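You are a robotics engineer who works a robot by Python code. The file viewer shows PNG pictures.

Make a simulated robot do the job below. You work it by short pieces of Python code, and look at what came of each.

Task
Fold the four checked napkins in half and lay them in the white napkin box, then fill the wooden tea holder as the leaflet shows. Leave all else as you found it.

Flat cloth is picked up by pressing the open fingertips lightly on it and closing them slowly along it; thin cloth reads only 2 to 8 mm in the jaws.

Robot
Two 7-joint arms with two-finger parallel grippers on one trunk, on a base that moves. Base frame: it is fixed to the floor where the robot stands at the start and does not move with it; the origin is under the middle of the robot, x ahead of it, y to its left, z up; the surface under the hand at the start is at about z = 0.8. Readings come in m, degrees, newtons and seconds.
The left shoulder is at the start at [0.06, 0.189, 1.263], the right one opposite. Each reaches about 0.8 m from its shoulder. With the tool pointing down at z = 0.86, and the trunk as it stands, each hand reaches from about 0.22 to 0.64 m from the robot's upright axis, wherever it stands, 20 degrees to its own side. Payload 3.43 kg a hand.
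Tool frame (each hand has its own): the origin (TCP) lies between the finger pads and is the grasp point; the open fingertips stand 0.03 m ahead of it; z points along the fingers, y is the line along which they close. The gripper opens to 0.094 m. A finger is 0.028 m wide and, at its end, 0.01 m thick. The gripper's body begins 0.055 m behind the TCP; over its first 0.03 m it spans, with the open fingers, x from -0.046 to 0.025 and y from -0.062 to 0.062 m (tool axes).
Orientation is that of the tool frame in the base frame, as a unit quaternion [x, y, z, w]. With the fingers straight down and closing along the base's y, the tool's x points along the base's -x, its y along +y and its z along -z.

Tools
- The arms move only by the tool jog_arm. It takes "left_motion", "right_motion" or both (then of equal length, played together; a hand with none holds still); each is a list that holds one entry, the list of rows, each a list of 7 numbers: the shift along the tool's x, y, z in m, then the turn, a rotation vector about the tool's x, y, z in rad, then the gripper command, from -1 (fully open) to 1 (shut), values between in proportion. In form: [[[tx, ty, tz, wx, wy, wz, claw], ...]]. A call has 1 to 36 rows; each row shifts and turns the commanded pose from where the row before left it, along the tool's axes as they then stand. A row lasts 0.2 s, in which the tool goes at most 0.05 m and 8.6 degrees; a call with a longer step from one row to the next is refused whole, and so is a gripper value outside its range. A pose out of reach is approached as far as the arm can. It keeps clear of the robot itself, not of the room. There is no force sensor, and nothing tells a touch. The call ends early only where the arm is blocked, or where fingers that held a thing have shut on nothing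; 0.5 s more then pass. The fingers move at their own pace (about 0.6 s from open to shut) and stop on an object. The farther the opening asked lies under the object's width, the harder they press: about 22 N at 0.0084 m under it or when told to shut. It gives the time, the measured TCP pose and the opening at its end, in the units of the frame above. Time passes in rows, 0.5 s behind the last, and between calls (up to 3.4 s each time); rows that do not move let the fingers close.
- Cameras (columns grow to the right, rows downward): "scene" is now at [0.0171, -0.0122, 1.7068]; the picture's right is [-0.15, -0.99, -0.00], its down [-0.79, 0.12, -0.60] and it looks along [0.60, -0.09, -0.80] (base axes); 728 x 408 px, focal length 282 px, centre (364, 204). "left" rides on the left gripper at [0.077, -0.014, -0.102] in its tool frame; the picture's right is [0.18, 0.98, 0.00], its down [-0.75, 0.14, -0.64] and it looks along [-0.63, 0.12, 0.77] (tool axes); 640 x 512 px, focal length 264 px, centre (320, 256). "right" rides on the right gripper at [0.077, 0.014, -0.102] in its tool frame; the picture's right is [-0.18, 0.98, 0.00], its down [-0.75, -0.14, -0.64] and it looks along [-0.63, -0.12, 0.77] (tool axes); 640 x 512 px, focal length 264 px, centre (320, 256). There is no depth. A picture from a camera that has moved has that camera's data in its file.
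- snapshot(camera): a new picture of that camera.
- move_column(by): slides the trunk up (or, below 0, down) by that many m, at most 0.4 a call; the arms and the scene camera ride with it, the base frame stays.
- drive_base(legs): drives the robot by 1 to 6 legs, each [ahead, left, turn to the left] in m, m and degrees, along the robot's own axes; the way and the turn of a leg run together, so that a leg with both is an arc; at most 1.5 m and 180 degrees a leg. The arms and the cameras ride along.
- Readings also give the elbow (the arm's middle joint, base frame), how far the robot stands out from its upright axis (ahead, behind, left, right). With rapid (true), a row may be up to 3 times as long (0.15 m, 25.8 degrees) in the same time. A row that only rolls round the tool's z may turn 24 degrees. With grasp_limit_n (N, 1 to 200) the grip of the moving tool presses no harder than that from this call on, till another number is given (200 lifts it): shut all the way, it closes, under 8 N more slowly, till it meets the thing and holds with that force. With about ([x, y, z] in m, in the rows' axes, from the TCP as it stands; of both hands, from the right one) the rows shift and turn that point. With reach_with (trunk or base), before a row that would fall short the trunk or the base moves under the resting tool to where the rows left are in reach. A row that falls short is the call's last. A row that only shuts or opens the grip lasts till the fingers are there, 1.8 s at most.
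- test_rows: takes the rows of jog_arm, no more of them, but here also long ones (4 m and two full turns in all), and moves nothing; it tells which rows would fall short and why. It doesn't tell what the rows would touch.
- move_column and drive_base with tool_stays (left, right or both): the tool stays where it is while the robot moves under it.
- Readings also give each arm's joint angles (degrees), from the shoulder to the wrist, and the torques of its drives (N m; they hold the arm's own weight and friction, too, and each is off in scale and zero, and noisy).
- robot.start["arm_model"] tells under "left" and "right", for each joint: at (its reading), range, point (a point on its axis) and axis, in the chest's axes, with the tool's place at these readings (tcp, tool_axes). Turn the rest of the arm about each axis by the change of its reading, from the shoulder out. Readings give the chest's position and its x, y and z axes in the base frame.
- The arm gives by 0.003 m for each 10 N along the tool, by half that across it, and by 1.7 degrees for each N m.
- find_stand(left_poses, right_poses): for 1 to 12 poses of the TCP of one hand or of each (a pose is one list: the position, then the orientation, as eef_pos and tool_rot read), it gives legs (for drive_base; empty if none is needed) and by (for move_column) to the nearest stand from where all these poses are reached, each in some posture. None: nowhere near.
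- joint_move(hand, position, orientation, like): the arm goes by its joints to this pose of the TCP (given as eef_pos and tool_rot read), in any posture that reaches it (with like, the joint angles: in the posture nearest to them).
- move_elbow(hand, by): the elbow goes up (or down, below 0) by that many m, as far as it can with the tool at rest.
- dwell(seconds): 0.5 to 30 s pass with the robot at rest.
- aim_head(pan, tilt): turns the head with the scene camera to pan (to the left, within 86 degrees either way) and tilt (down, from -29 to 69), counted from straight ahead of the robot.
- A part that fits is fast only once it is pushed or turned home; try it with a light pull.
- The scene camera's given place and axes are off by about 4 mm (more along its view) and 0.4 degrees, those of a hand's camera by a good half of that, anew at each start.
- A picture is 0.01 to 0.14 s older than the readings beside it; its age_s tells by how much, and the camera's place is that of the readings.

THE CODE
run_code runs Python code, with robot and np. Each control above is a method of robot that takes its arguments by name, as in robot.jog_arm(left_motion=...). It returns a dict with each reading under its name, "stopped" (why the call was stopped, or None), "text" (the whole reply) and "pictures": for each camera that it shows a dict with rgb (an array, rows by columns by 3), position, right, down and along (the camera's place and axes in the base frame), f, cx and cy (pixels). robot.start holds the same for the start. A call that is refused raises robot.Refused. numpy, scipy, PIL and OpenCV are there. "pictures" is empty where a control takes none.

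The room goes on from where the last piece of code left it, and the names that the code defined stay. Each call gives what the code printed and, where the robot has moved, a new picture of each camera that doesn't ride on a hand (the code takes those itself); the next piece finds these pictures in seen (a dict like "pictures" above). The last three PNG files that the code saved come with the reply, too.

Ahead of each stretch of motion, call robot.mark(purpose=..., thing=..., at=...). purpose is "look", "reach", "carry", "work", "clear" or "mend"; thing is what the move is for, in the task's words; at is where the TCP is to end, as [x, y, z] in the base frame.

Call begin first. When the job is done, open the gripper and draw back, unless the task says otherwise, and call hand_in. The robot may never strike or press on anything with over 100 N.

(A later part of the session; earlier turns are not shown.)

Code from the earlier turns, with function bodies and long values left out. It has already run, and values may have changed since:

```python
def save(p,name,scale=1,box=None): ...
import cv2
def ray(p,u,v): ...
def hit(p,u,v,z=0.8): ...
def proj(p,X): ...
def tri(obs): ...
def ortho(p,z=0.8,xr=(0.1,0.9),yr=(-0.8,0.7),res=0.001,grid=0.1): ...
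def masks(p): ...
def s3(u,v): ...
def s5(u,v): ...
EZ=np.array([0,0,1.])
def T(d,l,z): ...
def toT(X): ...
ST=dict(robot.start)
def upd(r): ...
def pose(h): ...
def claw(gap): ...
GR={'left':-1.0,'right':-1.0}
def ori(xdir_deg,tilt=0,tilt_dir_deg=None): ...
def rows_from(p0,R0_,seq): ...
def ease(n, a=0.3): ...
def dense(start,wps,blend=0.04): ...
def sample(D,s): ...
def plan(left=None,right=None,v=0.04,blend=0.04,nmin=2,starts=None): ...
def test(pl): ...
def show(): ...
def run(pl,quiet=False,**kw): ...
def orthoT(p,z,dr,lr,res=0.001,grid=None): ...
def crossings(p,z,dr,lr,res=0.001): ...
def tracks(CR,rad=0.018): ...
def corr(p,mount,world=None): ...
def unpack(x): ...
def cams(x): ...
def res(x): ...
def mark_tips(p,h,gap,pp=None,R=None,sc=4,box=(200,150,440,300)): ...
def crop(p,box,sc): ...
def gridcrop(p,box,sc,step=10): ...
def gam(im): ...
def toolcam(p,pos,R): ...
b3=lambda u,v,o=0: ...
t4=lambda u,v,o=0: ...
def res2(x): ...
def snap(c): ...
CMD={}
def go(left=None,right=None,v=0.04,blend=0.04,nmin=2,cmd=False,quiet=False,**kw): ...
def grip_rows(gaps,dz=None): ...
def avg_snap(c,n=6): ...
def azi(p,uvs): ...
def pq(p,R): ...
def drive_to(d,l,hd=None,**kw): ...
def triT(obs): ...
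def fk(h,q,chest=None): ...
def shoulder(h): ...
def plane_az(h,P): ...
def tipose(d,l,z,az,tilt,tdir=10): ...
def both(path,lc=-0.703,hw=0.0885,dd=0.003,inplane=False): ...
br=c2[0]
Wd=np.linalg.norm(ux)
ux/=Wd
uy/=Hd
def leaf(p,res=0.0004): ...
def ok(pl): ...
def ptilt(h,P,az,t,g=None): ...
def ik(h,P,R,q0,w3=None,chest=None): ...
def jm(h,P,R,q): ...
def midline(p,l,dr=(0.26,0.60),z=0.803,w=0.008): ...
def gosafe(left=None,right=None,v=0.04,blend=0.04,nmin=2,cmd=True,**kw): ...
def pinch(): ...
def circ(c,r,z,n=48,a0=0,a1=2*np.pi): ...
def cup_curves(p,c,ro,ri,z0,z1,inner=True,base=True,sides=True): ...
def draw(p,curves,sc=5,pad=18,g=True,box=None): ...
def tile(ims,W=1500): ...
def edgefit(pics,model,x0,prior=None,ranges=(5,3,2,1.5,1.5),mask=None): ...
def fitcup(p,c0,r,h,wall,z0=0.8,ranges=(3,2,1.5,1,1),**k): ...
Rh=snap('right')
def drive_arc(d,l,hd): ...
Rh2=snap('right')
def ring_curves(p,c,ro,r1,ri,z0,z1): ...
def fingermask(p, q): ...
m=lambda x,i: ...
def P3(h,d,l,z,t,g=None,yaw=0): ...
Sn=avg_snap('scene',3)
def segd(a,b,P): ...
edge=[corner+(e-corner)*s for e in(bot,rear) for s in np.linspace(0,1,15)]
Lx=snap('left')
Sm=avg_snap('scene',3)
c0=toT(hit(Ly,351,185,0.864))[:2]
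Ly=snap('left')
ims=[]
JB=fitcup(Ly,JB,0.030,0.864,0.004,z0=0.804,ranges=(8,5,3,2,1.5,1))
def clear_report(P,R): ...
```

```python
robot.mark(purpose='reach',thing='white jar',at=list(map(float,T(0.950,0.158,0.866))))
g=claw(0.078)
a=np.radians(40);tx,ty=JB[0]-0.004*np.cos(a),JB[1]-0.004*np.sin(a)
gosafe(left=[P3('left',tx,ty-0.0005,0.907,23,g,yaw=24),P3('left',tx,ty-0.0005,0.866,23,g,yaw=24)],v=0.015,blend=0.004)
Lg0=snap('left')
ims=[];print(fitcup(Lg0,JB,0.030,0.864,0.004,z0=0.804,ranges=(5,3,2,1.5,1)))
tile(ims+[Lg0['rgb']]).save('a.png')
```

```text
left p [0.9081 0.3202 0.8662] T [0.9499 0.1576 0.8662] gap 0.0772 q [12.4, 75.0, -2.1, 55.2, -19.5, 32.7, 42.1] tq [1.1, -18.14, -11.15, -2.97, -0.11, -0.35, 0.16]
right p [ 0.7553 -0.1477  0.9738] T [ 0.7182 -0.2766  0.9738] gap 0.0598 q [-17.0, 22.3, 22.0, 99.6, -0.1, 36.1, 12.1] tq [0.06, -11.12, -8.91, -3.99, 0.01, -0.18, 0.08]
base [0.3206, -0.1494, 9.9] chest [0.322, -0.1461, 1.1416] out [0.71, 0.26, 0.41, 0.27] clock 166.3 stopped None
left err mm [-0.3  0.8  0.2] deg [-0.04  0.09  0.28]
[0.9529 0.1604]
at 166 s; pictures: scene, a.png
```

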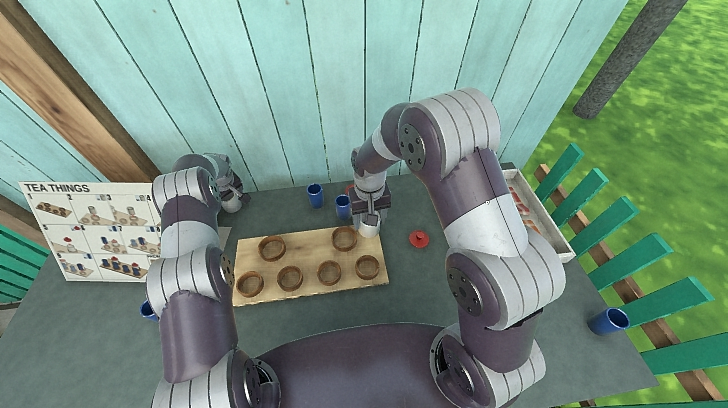

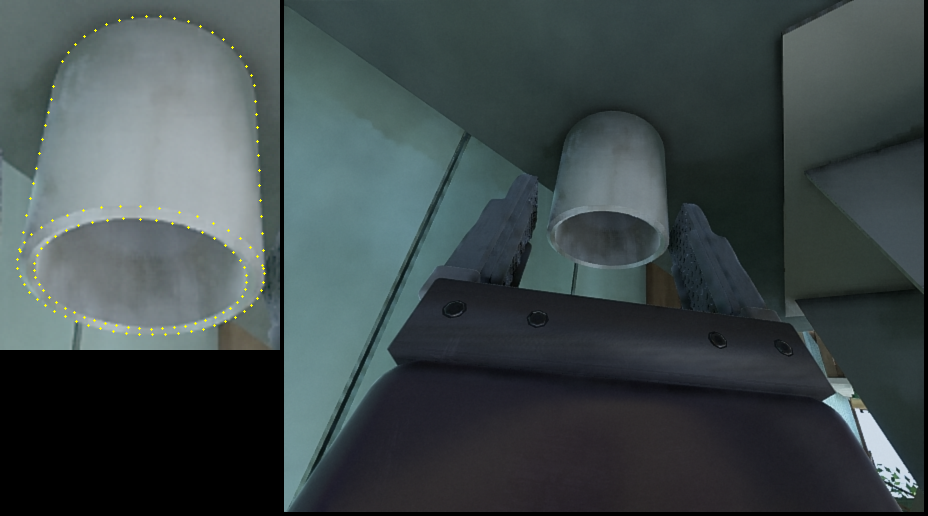

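```python
run({'left':grip_rows([None])},grasp_limit_n=15)
Lg1=snap('left')
assert 0.055<ST['left_finger_gap']<0.066
robot.mark(purpose='carry',thing='white jar to the back left ring of the tea holder',at=list(map(float,T(0.7535,0.0115,0.875))))
RRj=ori(-165)
gosafe(left=[P3('left',0.946,0.148,0.895,23,yaw=24),P3('left',0.90,0.055,0.925,23,yaw=14),P3('left',0.775,0.015,0.928,23,yaw=0),P3('left',0.7535,0.011,0.914,23,yaw=0)],
       right=[(T(0.745,-0.215,0.945),RRj),(T(0.751,-0.206,0.914),RRj)],v=0.03,blend=0.02)
Lp=snap('left');Rp=snap('right')
tile([gam(crop(Lp,(200,30,460,300),3)),gam(crop(Rp,(200,50,460,320),3))],W=1600).save('a.png')
```

```text
left p [0.9082 0.3205 0.8664] T [0.9501 0.1579 0.8664] gap 0.0588 q [12.3, 74.8, -1.9, 55.4, -20.4, 32.3, 42.8] tq [0.7, -16.43, -10.91, -3.21, 0.2, -0.22, 0.15]
right p [ 0.7552 -0.1477  0.9738] T [ 0.7181 -0.2766  0.9738] gap 0.0598 q [-17.0, 22.3, 22.0, 99.6, -0.1, 36.1, 12.1] tq [0.05, -10.99, -9.0, -4.03, 0.04, -0.11, 0.14]
base [0.3206, -0.1494, 9.9] chest [0.3218, -0.1461, 1.1416] out [0.7, 0.26, 0.41, 0.27] clock 167.7 stopped None
left p [0.7398 0.1414 0.9131] T [0.7531 0.0108 0.9131] gap 0.0588 q [3.0, 8.6, 55.5, 92.3, -38.5, 0.5, 38.9] tq [2.01, -9.9, -9.69, -1.86, 0.08, -0.4, 0.17]
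right p [ 0.7763 -0.073   0.9136] T [ 0.7518 -0.2067  0.9136] gap 0.0598 q [-24.5, 38.5, 20.7, 84.7, -0.1, 36.1, 19.6] tq [0.23, -13.85, -9.41, -3.63, -0.05, -0.17, 0.11]
base [0.3206, -0.1494, 9.9] chest [0.3218, -0.1462, 1.1417] out [0.52, 0.26, 0.27, 0.28] clock 170.8 stopped None
left err mm [-0.3 -0.3 -0.9] deg [ 0.08 -0.11  0.48]
right err mm [ 0.9 -0.5 -0.4] deg [-0.13  0.1   0.06]
at 171 s; pictures: scene, a.png
```

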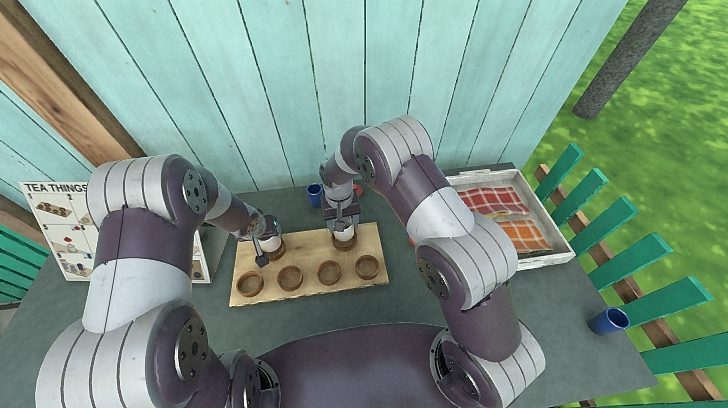

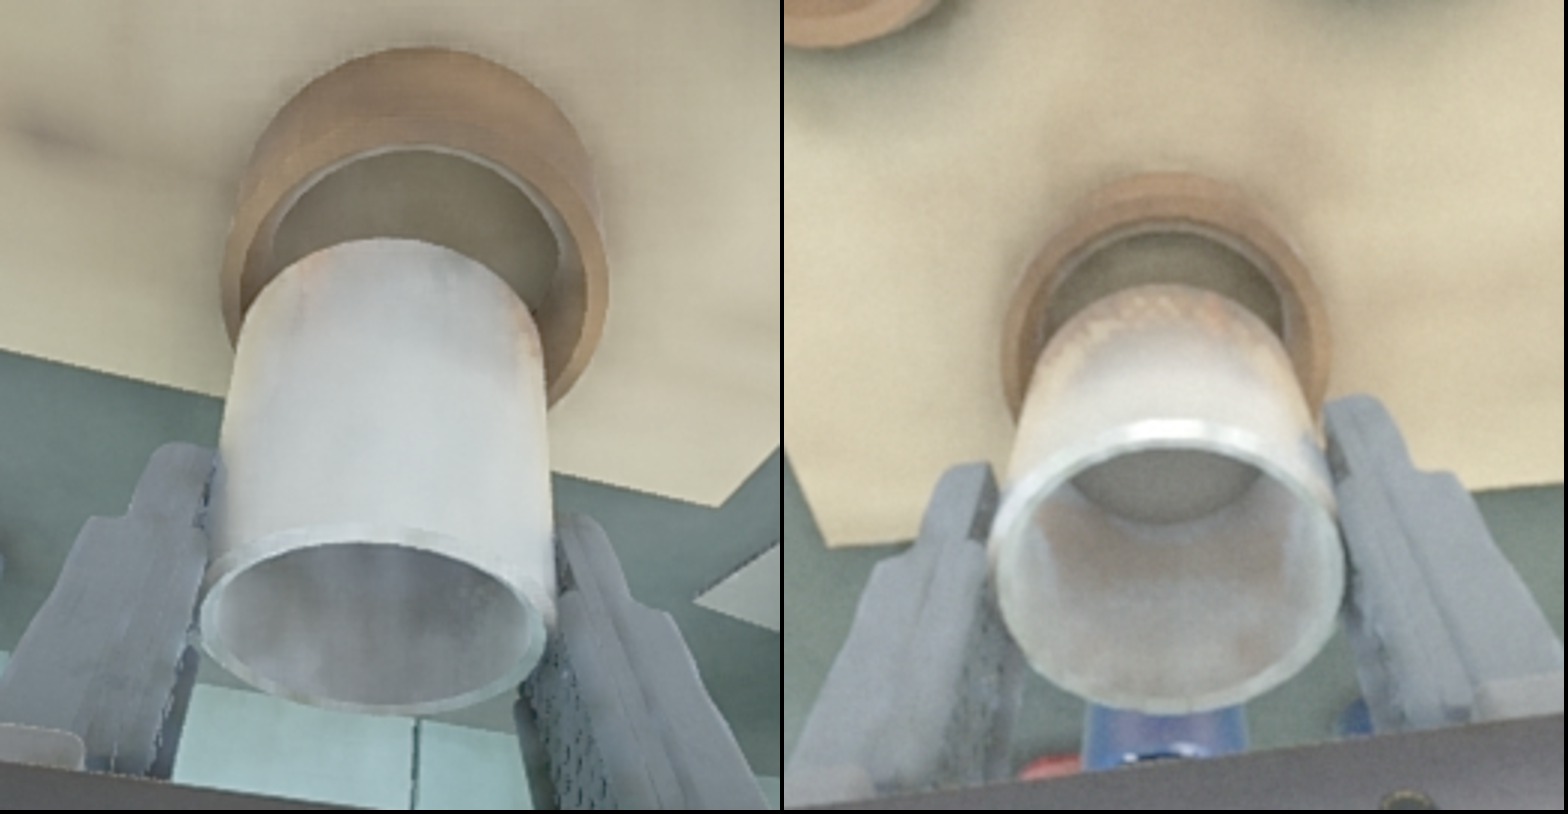

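```python
def ring_near(p,c,ro,z0,z1):
    C=T(c[0],c[1],0);v=np.array(p['position'])-C;a=np.arctan2(v[1],v[0]);D=np.hypot(v[0],v[1]);b=np.arccos(min(1,ro/max(D,ro*1.3)))
    return [circ(c,ro,z0,24,a-b*.85,a+b*.92),circ(c,ro,z1,8,a+b+.15,a+b+.75),circ(c,ro,z1,8,a-b-.68,a-b-.08),circ(c,ro-0.0068,z1-0.0045,16,a-.8,a+.9)]
def align(p,ringc,ro,objc,r,zb,zt,wall,free=False):
    global ims
    m=lambda x,i:ring_near(p,x[:2],ro,x[2],x[2]+0.023)
    xr,e1=edgefit([p],m,[*ringc,0.8105],ranges=(6,4,2,1.5,1),prior=lambda x:np.array([(x[2]-0.8105)/(0.002 if free else 0.0001)]))
    m2=lambda x,i:cup_curves(p,x,r,r-wall,zb,zt)
    xo,e2=edgefit([p],m2,objc,ranges=(5,3,2,1.5,1))
    ims.append(draw(p,m(xr,0)+m2(xo,0),sc=3,pad=8));print('ring',xr,round(e1,2),'obj',xo,round(e2,2),'move by',(xr[:2]-xo))
    return xr[:2]-xo
ims=[]
dzl=pose('left')[0][2]-0.8664;dzr=pose('right')[0][2]-0.8633
for fr in(True,False):
    dl=align(Lp,(0.757,0.0115),0.0395,(0.757,0.0115),0.030,0.804+dzl,0.864+dzl,0.004,fr)
    dr_=align(Rp,(0.751,-0.206),0.0395,(0.751,-0.206),0.030,0.804+dzr,0.864+dzr,0.004,fr)
tile(ims).save('a.png')
```

```text
ring [0.7555 0.0144 0.812 ] 0.46 obj [0.7565 0.0112] 0.36 move by [-0.001   0.0032]
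ring [ 0.7499 -0.2061  0.8098] 0.23 obj [ 0.7503 -0.2068] 0.38 move by [-0.0004  0.0007]
ring [0.7561 0.0147 0.8105] 0.52 obj [0.7565 0.0112] 0.36 move by [-0.0004  0.0035]
ring [ 0.7497 -0.206   0.8105] 0.25 obj [ 0.7503 -0.2068] 0.38 move by [-0.0005  0.0008]
at 171 s; pictures: a.png
```

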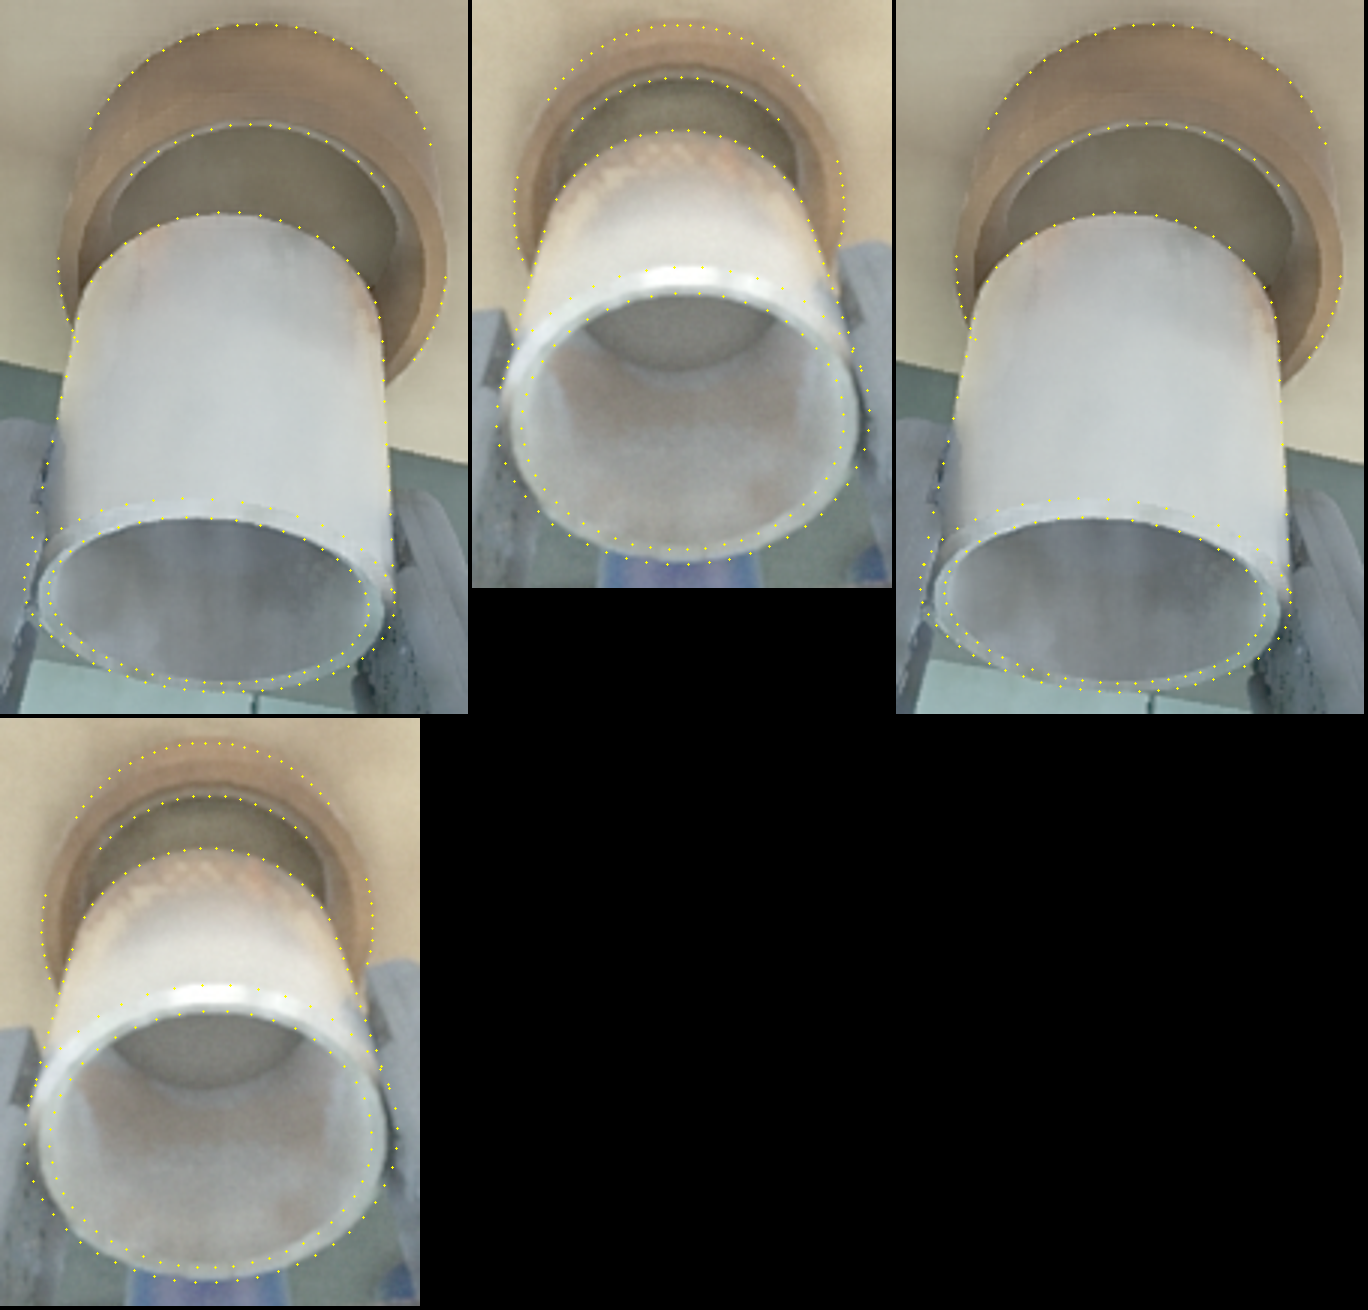

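```python
p,R=pose('left');t=toT(p)
gosafe(left=[(T(t[0]-0.0007,t[1]+0.0033,0.903),R),(T(t[0]-0.0007,t[1]+0.0033,0.8728),R)],v=0.012,blend=0.004,cmd=False)
Lq=snap('left');tile([gam(crop(Lq,(200,30,460,300),3))]).save('a.png')
```

```text
left p [0.7389 0.1447 0.8776] T [0.7528 0.0142 0.8776] gap 0.0585 q [3.9, 8.0, 68.5, 80.5, -38.6, -0.5, 37.8] tq [1.98, -6.19, -5.5, 1.05, 0.17, 0.23, 0.19]
right p [ 0.7759 -0.0729  0.9134] T [ 0.7515 -0.2065  0.9134] gap 0.0598 q [-24.5, 38.7, 20.6, 84.5, -0.1, 36.2, 19.6] tq [0.55, -13.3, -9.92, -3.96, -0.01, -0.08, 0.1]
base [0.3206, -0.1494, 9.9] chest [0.3207, -0.147, 1.1417] out [0.52, 0.26, 0.27, 0.28] clock 172.2 stopped None
left err mm [0.4 0.2 4.8] deg [ 0.03 -0.22 -0.59]
at 172 s; pictures: scene, a.png
```

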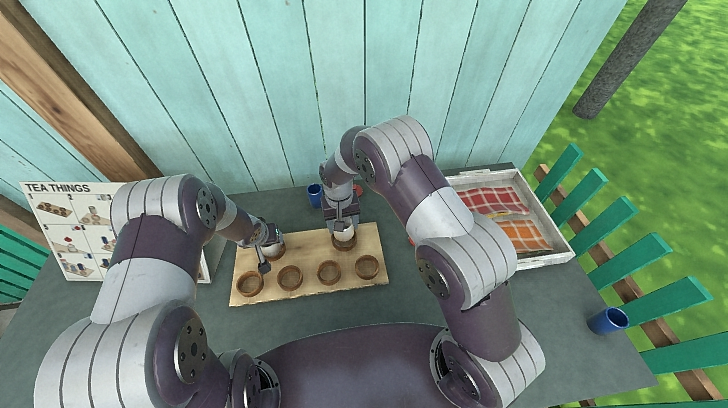

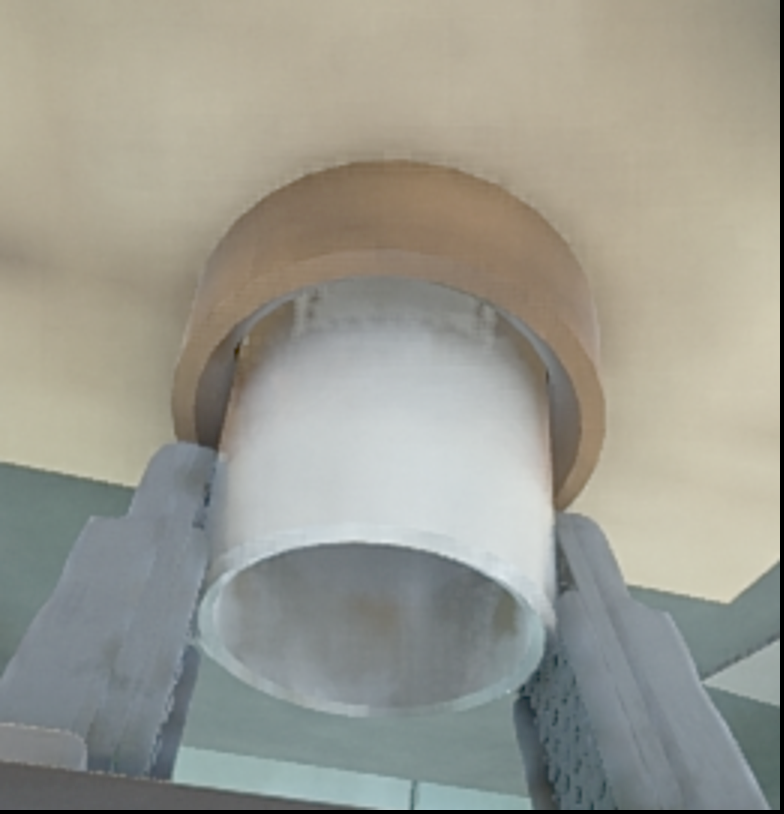

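```python
robot.mark(purpose='clear',thing='white jar',at=list(map(float,T(0.70,0.04,0.95))))
p,R=pose('left');t=toT(p)
def relax_open(h,gap,extra=0.0):
    p,R=pose(h);c=CMD[h][0];dv=CMD[h][1].inv().apply(np.array([0,0,max(0,p[2]-c[2]-0.0008)+extra]))
    run({h:[[*map(float,dv),0,0,0,GR[h]],[0,0,0,0,0,0,claw(gap)]]},quiet=True);CMD[h]=(c+CMD[h][1].apply(dv),CMD[h][1])
relax_open('left',0.078)
Lq2=snap('left')
wl=[(T(t[0],t[1],0.925),R,None),P3('left',0.70,0.04,0.955,10),(T(0.625,0.17,0.96),ori(222),claw(0.072)),(T(0.603,0.284,0.945),ori(235),claw(0.072))]
gosafe(left=wl,v=0.04,blend=0.025)
robot.mark(purpose='carry',thing='white jar to the back right ring of the tea holder',at=list(map(float,T(0.751,-0.206,0.874))))
p,R=pose('right');t=toT(p)
gosafe(right=[(T(t[0]-0.0005,t[1]+0.0008,0.90),R),(T(t[0]-0.0005,t[1]+0.0008,0.8715),R)],v=0.012,blend=0.004,cmd=False)
Rq=snap('right');Lt1=snap('left');tile([gam(crop(Lq2,(200,30,460,300),2)),gam(crop(Rq,(200,50,460,320),2)),Lt1['rgb']],W=1700).save('a.png')
```

```text
left p [0.5463 0.3853 0.9463] T [0.6049 0.2846 0.9463] gap 0.0724 q [49.1, 14.5, 46.8, 80.8, -0.6, 37.9, -4.0] tq [1.96, -10.88, -9.83, -1.64, 0.15, 0.16, 0.08]
right p [ 0.7758 -0.0721  0.9135] T [ 0.7515 -0.2057  0.9135] gap 0.0598 q [-24.5, 36.6, 25.6, 81.1, -0.1, 36.7, 19.6] tq [-0.07, -13.82, -9.61, -3.94, 0.02, -0.13, 0.06]
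base [0.3206, -0.1494, 9.9] chest [0.3211, -0.1456, 1.1448] out [0.52, 0.26, 0.54, 0.27] clock 177.5 stopped None
left err mm [1.8 0.9 1.3] deg [ 0.15  0.46 -0.38]
left p [0.5452 0.3851 0.9471] T [0.6038 0.2846 0.9471] gap 0.0724 q [49.1, 14.5, 46.8, 80.8, -0.6, 37.9, -4.0] tq [0.69, -10.77, -9.98, -2.39, 0.12, 0.17, 0.16]
right p [ 0.7751 -0.0714  0.8745] T [ 0.7509 -0.2049  0.8745] gap 0.0595 q [-24.6, 41.7, 27.0, 78.6, 0.0, 32.6, 19.5] tq [0.09, -10.76, -8.02, -3.2, -0.23, -0.38, 0.23]
base [0.3206, -0.1494, 9.9] chest [0.3197, -0.1459, 1.1452] out [0.52, 0.26, 0.54, 0.27] clock 178.9 stopped None
right err mm [-0.1 -0.   3. ] deg [ 0.13 -0.1  -0.11]
at 179 s; pictures: scene, a.png
```

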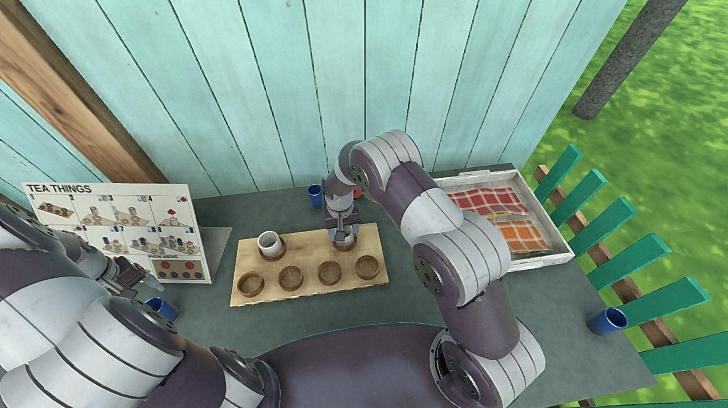

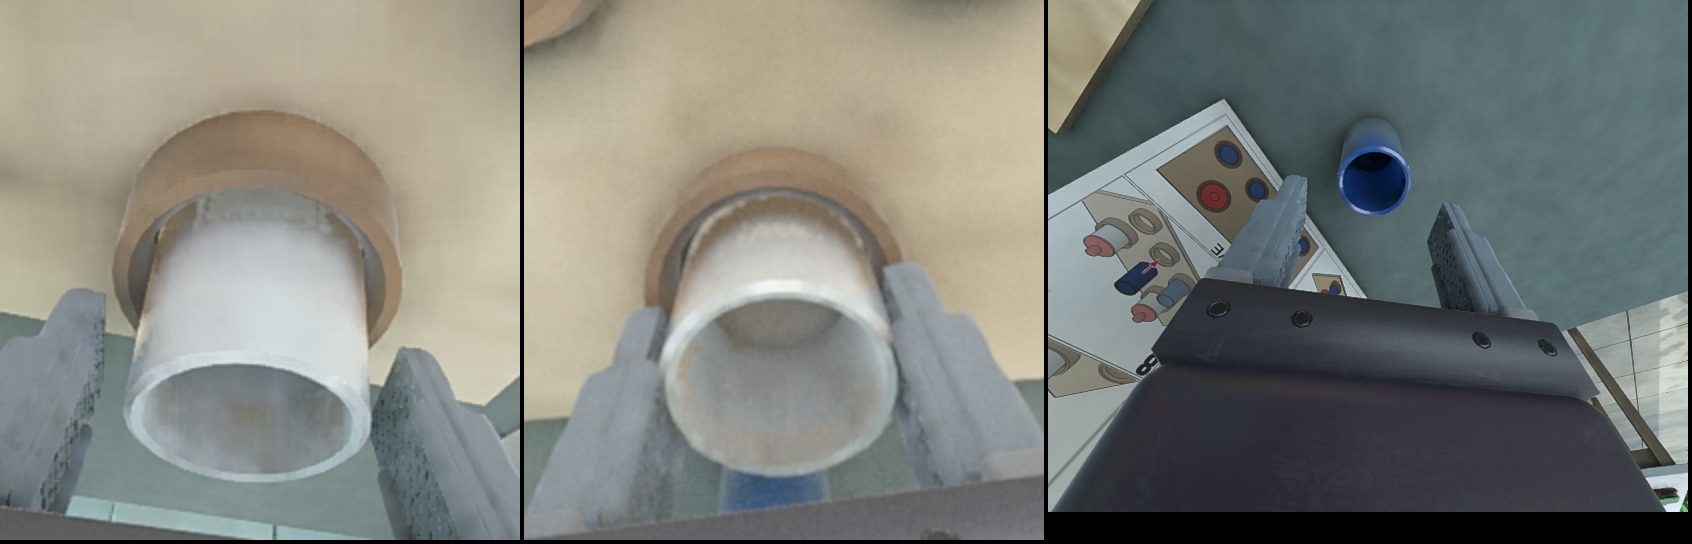

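```python
robot.mark(purpose='clear',thing='white jar',at=list(map(float,T(0.75,-0.21,0.925))))
p,R=pose('right');t=toT(p)
relax_open('right',0.078)
robot.mark(purpose='reach',thing='red lid',at=list(map(float,T(0.713,-0.438,0.845))))
gosafe(right=[(T(t[0],t[1],0.925),R,None),P3('right',0.735,-0.30,0.935,7,claw(0.06)),P3('right',0.714,-0.425,0.915,14,claw(0.045)),P3('right',0.713,-0.438,0.885,15,claw(0.045))],v=0.04,blend=0.02)
Rl=snap('right')
tile([gam(crop(Rl,(240,40,420,240),4)),gam(crop(Lt1,(10,170,150,340),5))]).save('a.png')
tile([gam(crop(Lt1,(0,0,130,150),6))]).save('b.png')
```

```text
left p [0.5458 0.3851 0.947 ] T [0.6044 0.2845 0.947 ] gap 0.0724 q [49.1, 14.6, 46.7, 80.7, -0.6, 38.0, -4.0] tq [0.91, -10.57, -9.86, -1.93, 0.04, 0.17, 0.22]
right p [ 0.7774 -0.3087  0.8854] T [ 0.712  -0.439   0.8854] gap 0.0459 q [7.9, 20.7, 41.3, 104.1, -2.1, -1.4, 2.0] tq [0.35, -9.76, -8.34, -2.11, -0.04, -0.5, 0.04]
base [0.3206, -0.1494, 9.9] chest [0.3209, -0.1464, 1.1448] out [0.46, 0.26, 0.54, 0.29] clock 182.7 stopped None
right err mm [-0.8 -1.2  0.4] deg [ 0.08 -0.29  0.03]
at 183 s; pictures: scene, a.png, b.png
```

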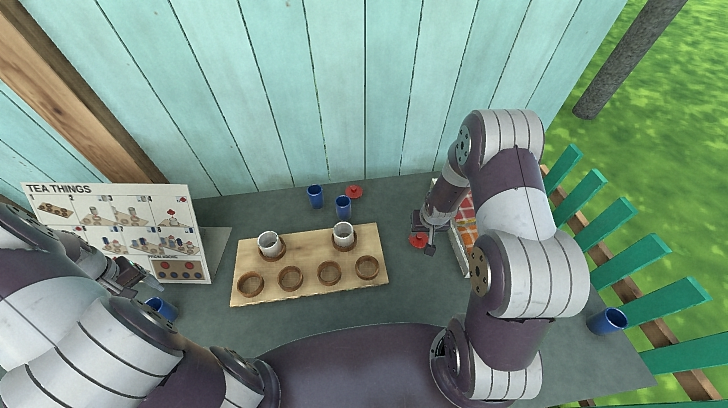

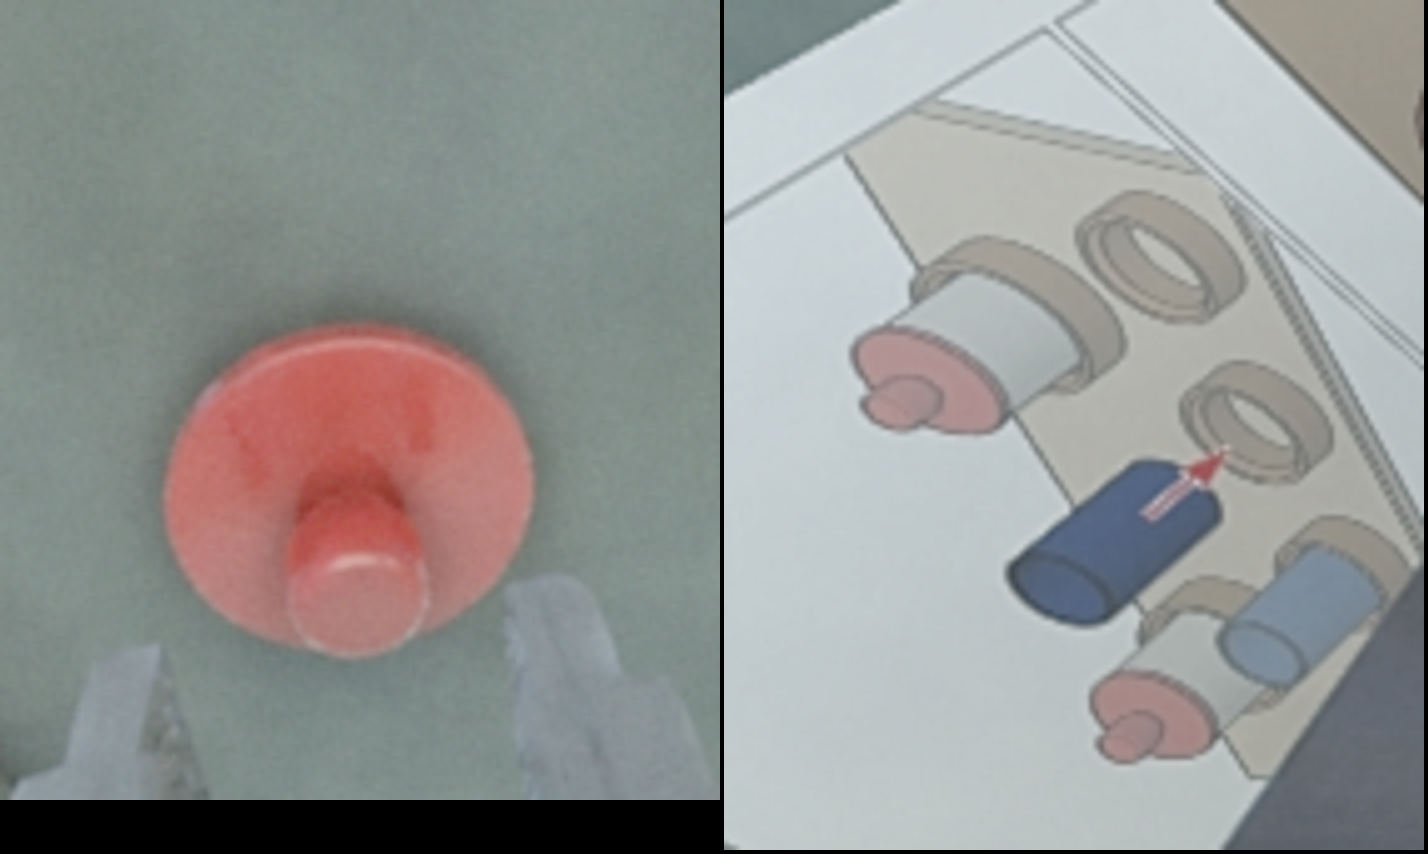

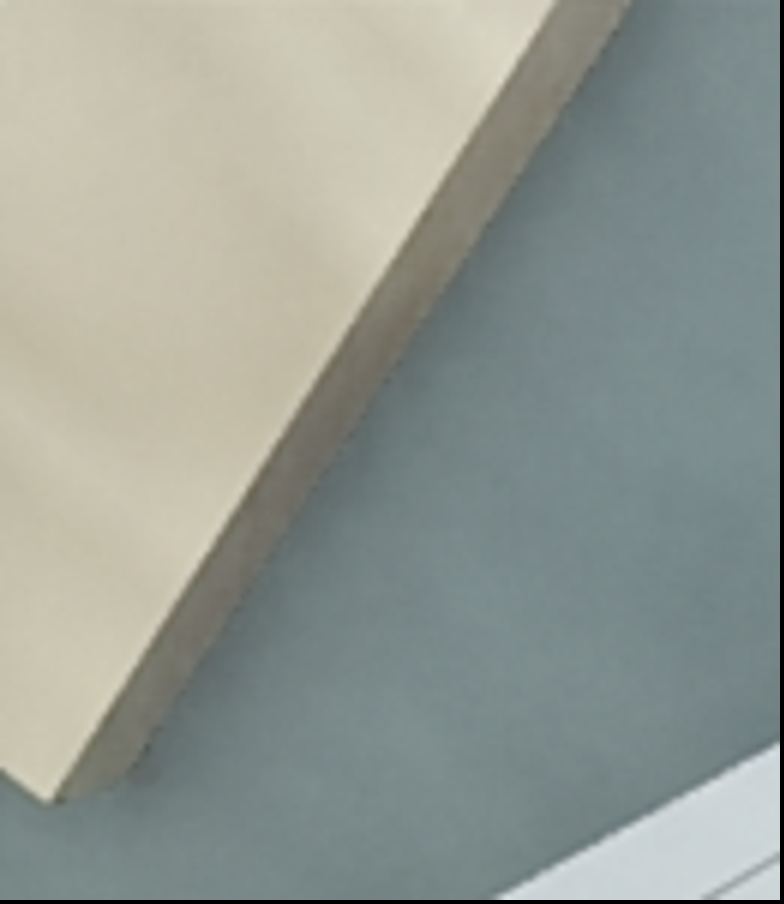

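```python
def avgf(c,n=12):
    ps=[snap(c) for i in range(n)];p=ps[0];p['f32']=np.mean([q['rgb'] for q in ps],0).astype(np.float32);p['rgb']=p['f32'].round().astype(np.uint8);return p
Lt1=avgf('left')
def leafcrop(p,a0,a1,b0,b1,res=0.0001):
    a=np.arange(a0,a1,res);b=np.arange(b1,b0,-res);A,B=np.meshgrid(a,b)
    P=br+(A-Wd)[...,None]*ux+B[...,None]*uy;uv=proj(p,P).astype(np.float32)
    return cv2.remap(p.get('f32',p['rgb'].astype(np.float32)),uv[...,0]-.5,uv[...,1]-.5,cv2.INTER_CUBIC)
def stretch(im,lo,hi): return np.clip((im-lo)/(hi-lo)*255,0,255).astype(np.uint8)
a=leafcrop(Lt1,0.315,0.40,0.095,0.16)
b=leafcrop(Lt1,0.35,0.42,0.005,0.075)
tile([stretch(a,10,130),stretch(b,10,130)],W=1700).save('a.png')
pb=hit(Lt1,128/6,778/6,0.802);o=np.array(Lt1['position']);d_=ray(Lt1,50/6,805/6);s=np.linalg.norm((pb-o)[:2])/np.linalg.norm(d_[:2]);print('board top',toT(o+s*d_),toT(pb))
def lid_curves(p,c,rd,zd,rk,zk):
    C=T(c[0],c[1],0);v=np.array(p['position'])-C;a=np.arctan2(v[1],v[0])
    return [circ(c,rd,zd,20,a+1.2,a+2.5),circ(c,rd,zd,20,a-2.45,a-1.15),circ(c,rd,zd-0.0035,20,a-1,a+1.1),circ(c,rk,zk,20,a+1.3,a+2*np.pi-1.2)]
pics=[Rl,Rh2,Rh]
m=lambda x,i:lid_curves(pics[i],x[4+2*i:6+2*i],*x[:4])
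x,e=edgefit(pics,m,[0.031,0.812,0.0105,0.834,*([0.7195,-0.4385]*3)],ranges=(5,3,2,1.5,1,1),prior=lambda x:np.r_[(x[4:6]-x[6:8])/0.0004,(x[4:6]-x[8:10])/0.001]);print(x,e);LID=x[:4];L1pos=x[4:6]
tile([draw(p,m(x,i),sc=None,pad=8) for i,p in enumerate(pics)]).save('b.png')
```

```text
board top [0.8089 0.1255 0.8147] [0.8088 0.1253 0.802 ]
[ 0.0309  0.8122  0.0113  0.8342  0.721  -0.438   0.7208 -0.4386  0.7203 -0.439 ] 0.28245511041000876
at 183 s; pictures: a.png, b.png
```

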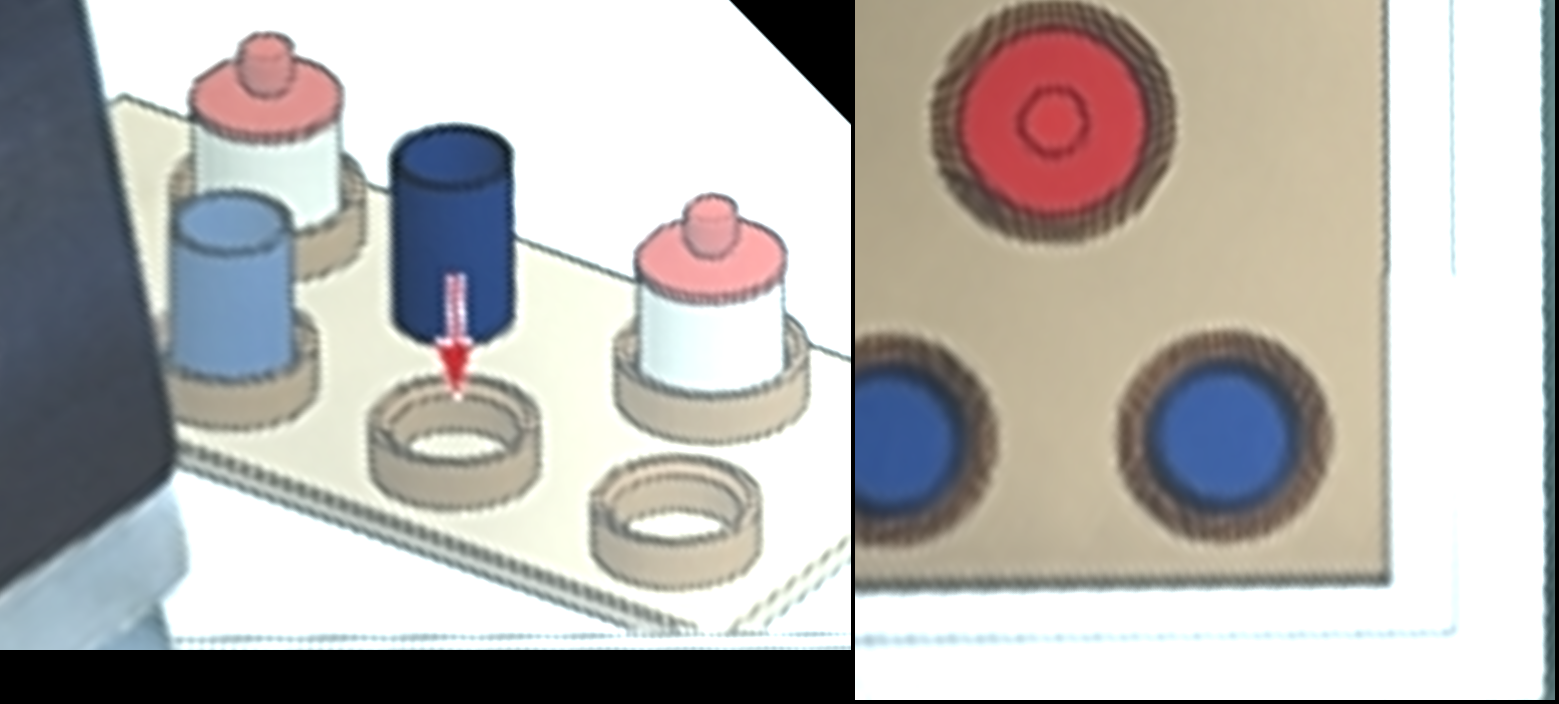

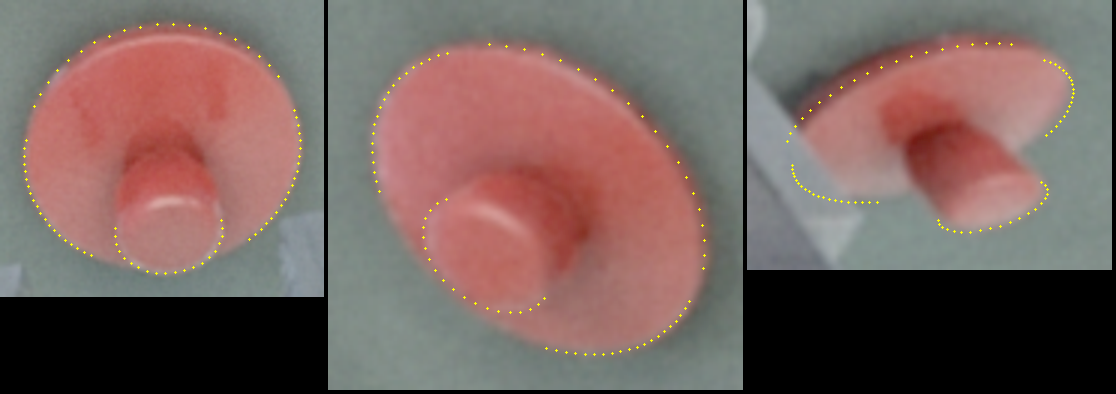

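```python
def knob_pose(c,z,t,g=None,yaw=0):
    a=np.radians(plane_az('right',T(c[0],c[1],0))+yaw-10);k=0.021*np.tan(np.radians(t))
    return P3('right',c[0]-k*np.cos(a),c[1]-k*np.sin(a),z,t,g,yaw)
gosafe(right=[knob_pose(L1pos,0.87,15),knob_pose(L1pos,0.846,15)],v=0.015,blend=0.004,cmd=False)
run({'right':grip_rows([None])},grasp_limit_n=15)
Rg=snap('right');zg=pose('right')[0][2]
assert 0.016<ST['right_finger_gap']<0.026
robot.mark(purpose='carry',thing='red lid onto the left jar',at=list(map(float,T(0.746,0.012,0.912))))
JL=np.array([0.749,0.016])
gosafe(right=[knob_pose(L1pos,0.875,15),knob_pose((0.73,-0.36),0.945,15),knob_pose((0.745,-0.2),0.955,15),knob_pose((0.748,-0.02),0.953,15),knob_pose(JL,0.94,15)],v=0.04,blend=0.025)
Rp=snap('right')
tile([gam(crop(Rg,(200,50,460,320),3)),gam(crop(Rp,(200,30,460,300),3))],W=1600).save('a.png')
```

```text
left p [0.5463 0.3848 0.9468] T [0.6048 0.2841 0.9468] gap 0.0724 q [49.1, 14.0, 48.6, 79.3, -0.6, 38.1, -4.0] tq [1.4, -10.72, -10.02, -2.22, 0.07, 0.12, 0.13]
right p [ 0.7809 -0.3061  0.8456] T [ 0.7159 -0.4371  0.8456] gap 0.0459 q [7.5, 29.7, 40.7, 100.5, 0.8, -5.7, -0.4] tq [-0.66, -10.44, -7.49, -1.61, 0.08, -0.58, 0.06]
base [0.3206, -0.1494, 9.9] chest [0.3212, -0.1464, 1.1476] out [0.46, 0.26, 0.54, 0.29] clock 183.9 stopped None
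right err mm [ 0.5  0.2 -0.4] deg [-0.05  0.29 -0.29]
left p [0.5462 0.3846 0.9468] T [0.6047 0.2839 0.9468] gap 0.0724 q [49.0, 14.1, 48.6, 79.2, -0.6, 38.1, -3.9] tq [1.3, -10.69, -9.64, -1.87, 0.12, 0.12, 0.14]
right p [ 0.781  -0.3064  0.8473] T [ 0.7159 -0.4374  0.8473] gap 0.0211 q [7.4, 29.5, 40.6, 100.8, 2.8, -6.0, -2.2] tq [-0.8, -8.91, -6.85, -0.87, -0.03, -0.26, 0.08]
base [0.3206, -0.1495, 9.9] chest [0.3206, -0.1463, 1.1477] out [0.46, 0.26, 0.54, 0.29] clock 185.2 stopped None
left p [0.5462 0.3851 0.9467] T [0.6048 0.2844 0.9467] gap 0.0724 q [49.0, 13.5, 46.6, 81.1, -0.6, 38.7, -3.9] tq [1.36, -10.71, -9.85, -2.28, 0.1, 0.12, 0.17]
right p [0.7339 0.1419 0.9393] T [0.7474 0.0123 0.9393] gap 0.0211 q [-45.2, 47.9, 17.7, 62.9, -0.1, 36.4, 0.3] tq [-0.06, -16.16, -10.83, -4.61, -0.07, -0.55, 0.05]
base [0.3206, -0.1494, 9.9] chest [0.321, -0.1448, 1.1389] out [0.5, 0.26, 0.54, 0.28] clock 189.0 stopped None
right err mm [ 2.3  0.7 -0.7] deg [-0.12 -0.1  -0.19]
at 189 s; pictures: scene, a.png
```

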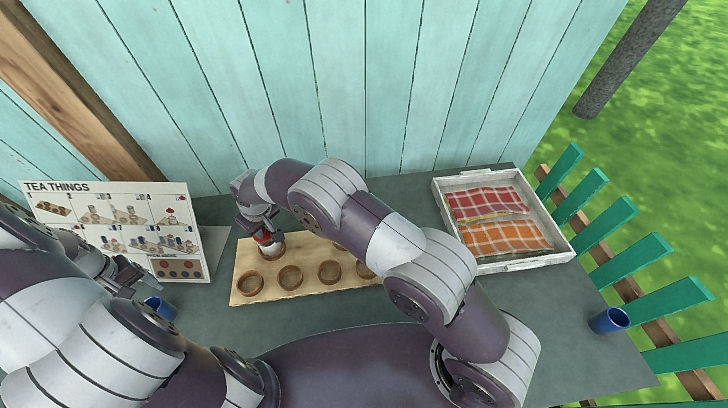

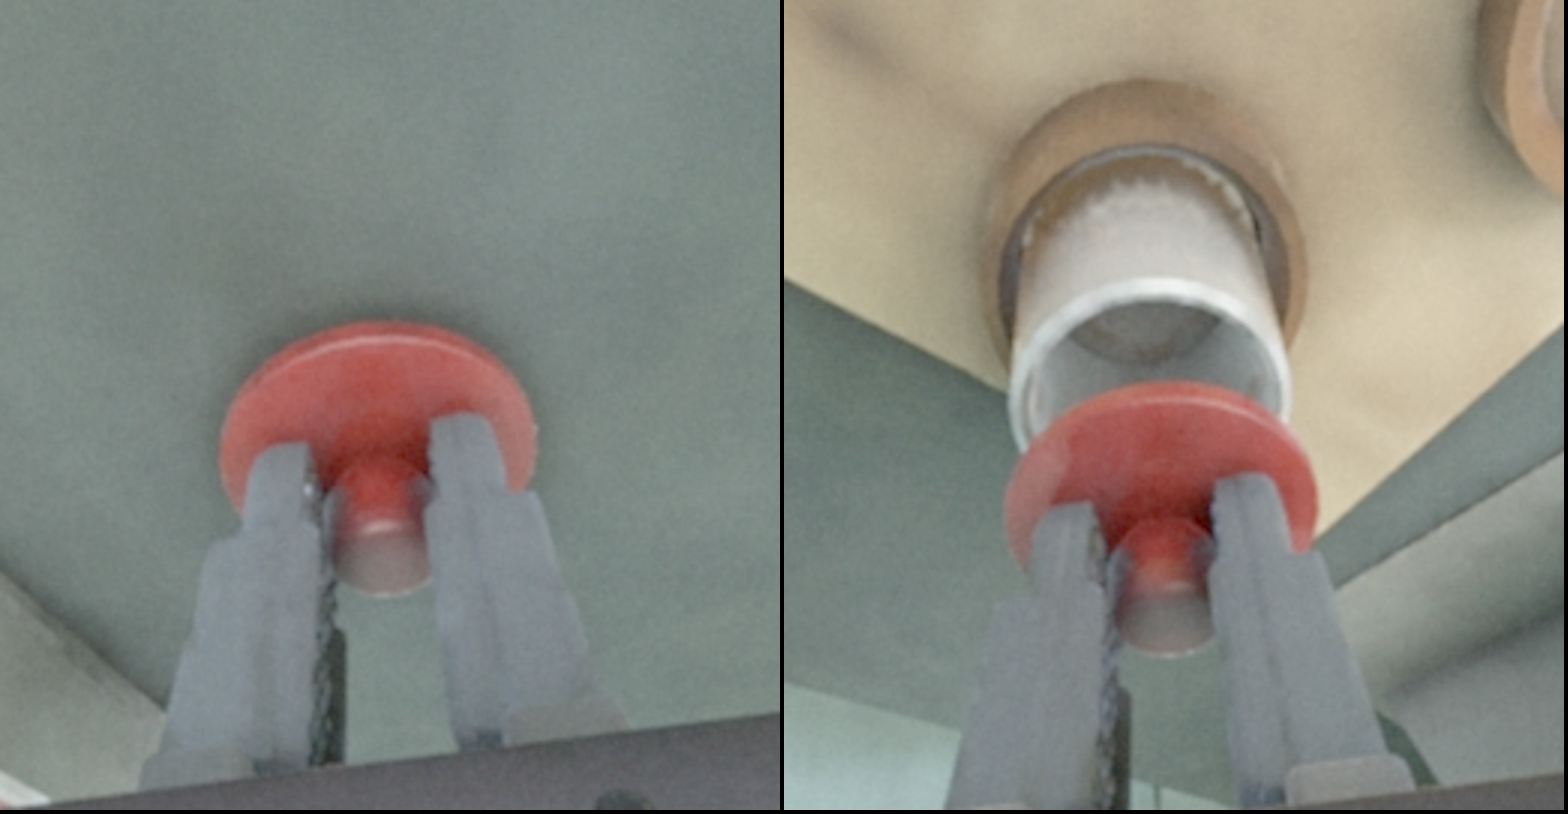

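```python
def jar_near(p,c,r,zt):
    C=T(c[0],c[1],0);v=np.array(p['position'])-C;a=np.arctan2(v[1],v[0]);D=np.hypot(v[0],v[1]);b=np.arccos(r/D)
    out=[circ(c,r,zt,24,a-1.45,a+1.55),circ(c,r-0.004,zt,20,a-1.1,a+1.2)]
    for s in(-1,1):
        q=C+r*np.array([np.cos(a+s*b),np.sin(a+s*b),0]);out.append(q+np.outer(np.linspace(zt-0.03,zt-.003,10),EZ))
    return out
def lid_near(p,c,zd):
    C=T(c[0],c[1],0);v=np.array(p['position'])-C;a=np.arctan2(v[1],v[0])
    return [circ(c,LID[0],zd,10,a+1.25,a+1.9),circ(c,LID[0],zd,10,a-1.85,a-1.2),circ(c,LID[0],zd-0.0035,24,a-1.05,a+1.15),circ(c,LID[2],zd+0.022,12,a+np.pi-.9,a+np.pi+1.0)]
def align_lid(p,jc,zg,free=0.0003):
    dz=pose('right')[0][2]-zg
    m=lambda x,i:jar_near(p,x[:2],0.0297,x[2]);xj,e1=edgefit([p],m,[*jc,0.876],ranges=(8,5,3,2,1.5,1),prior=lambda x:np.array([(x[2]-0.876)/free]))
    t=toT(pose('right')[0]+0.0217*pose('right')[1].apply([0,0,1]))
    m2=lambda x,i:lid_near(p,x[:2],x[2]);xl,e2=edgefit([p],m2,[t[0],t[1],LID[1]+dz],ranges=(5,3,2,1.5,1),prior=lambda x:np.array([(x[2]-LID[1]-dz)/free]))
    print('jar',xj,round(e1,2),'lid',xl,round(e2,2),'move by',xj[:2]-xl[:2]);ims.append(draw(p,m(xj,0)+m2(xl,0),sc=4,pad=8));return xj[:2]-xl[:2]
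ims=[]
align_lid(Rp,JL,zg,0.003);dv=align_lid(Rp,JL,zg)
tile(ims).save('a.png')
```

```text
jar [0.7479 0.0132 0.8762] 0.27 lid [0.7534 0.0178 0.9023] 0.26 move by [-0.0055 -0.0047]
jar [0.748  0.0132 0.876 ] 0.26 lid [0.7532 0.0175 0.9028] 0.68 move by [-0.0052 -0.0043]
at 189 s; pictures: a.png
```

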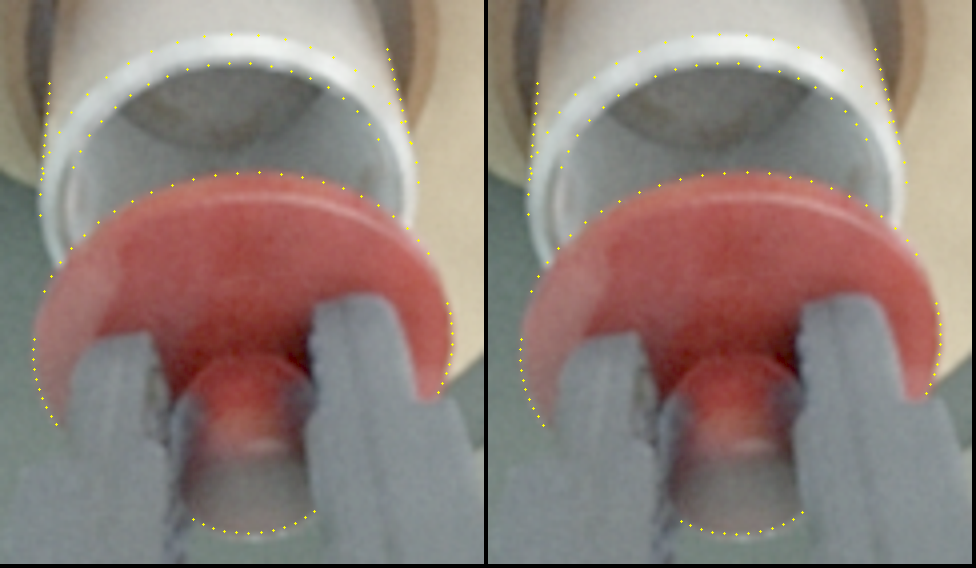

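```python
p,R=pose('right');t=toT(p)
gosafe(right=[(T(t[0]+dv[0],t[1]+dv[1],0.927),R)],v=0.012,cmd=False,quiet=True)
Rp=snap('right');ims=[];dv2=align_lid(Rp,(0.748,0.0132),zg,0.002)
if np.linalg.norm(dv2)<0.003:
    p,R=pose('right');t=toT(p)
    gosafe(right=[(T(t[0]+dv2[0],t[1]+dv2[1],0.922),R),(T(t[0]+dv2[0],t[1]+dv2[1],0.9145),R)],v=0.006,blend=0.002,cmd=False)
Rq=snap('right');tile(ims+[gam(crop(Rq,(220,60,440,280),3))]).save('a.png')
```

```text
jar [0.7473 0.0125 0.8756] 0.32 lid [0.7461 0.0114 0.8913] 0.46 move by [0.0012 0.0011]
left p [0.5463 0.3851 0.9467] T [0.6049 0.2844 0.9467] gap 0.0724 q [49.0, 13.6, 46.6, 81.1, -0.6, 38.7, -3.9] tq [1.29, -10.51, -9.93, -2.01, 0.05, 0.09, 0.16]
right p [0.7306 0.1382 0.9149] T [0.7435 0.0092 0.9149] gap 0.0211 q [-45.3, 49.1, 19.3, 63.4, -0.3, 33.0, 0.5] tq [-0.2, -15.97, -10.09, -4.56, -0.05, -0.49, 0.17]
base [0.3206, -0.1494, 9.9] chest [0.3211, -0.1449, 1.1389] out [0.5, 0.26, 0.54, 0.28] clock 190.6 stopped None
right err mm [0.5 0.7 0.4] deg [0. 0. 0.]
at 191 s; pictures: scene, a.png
```

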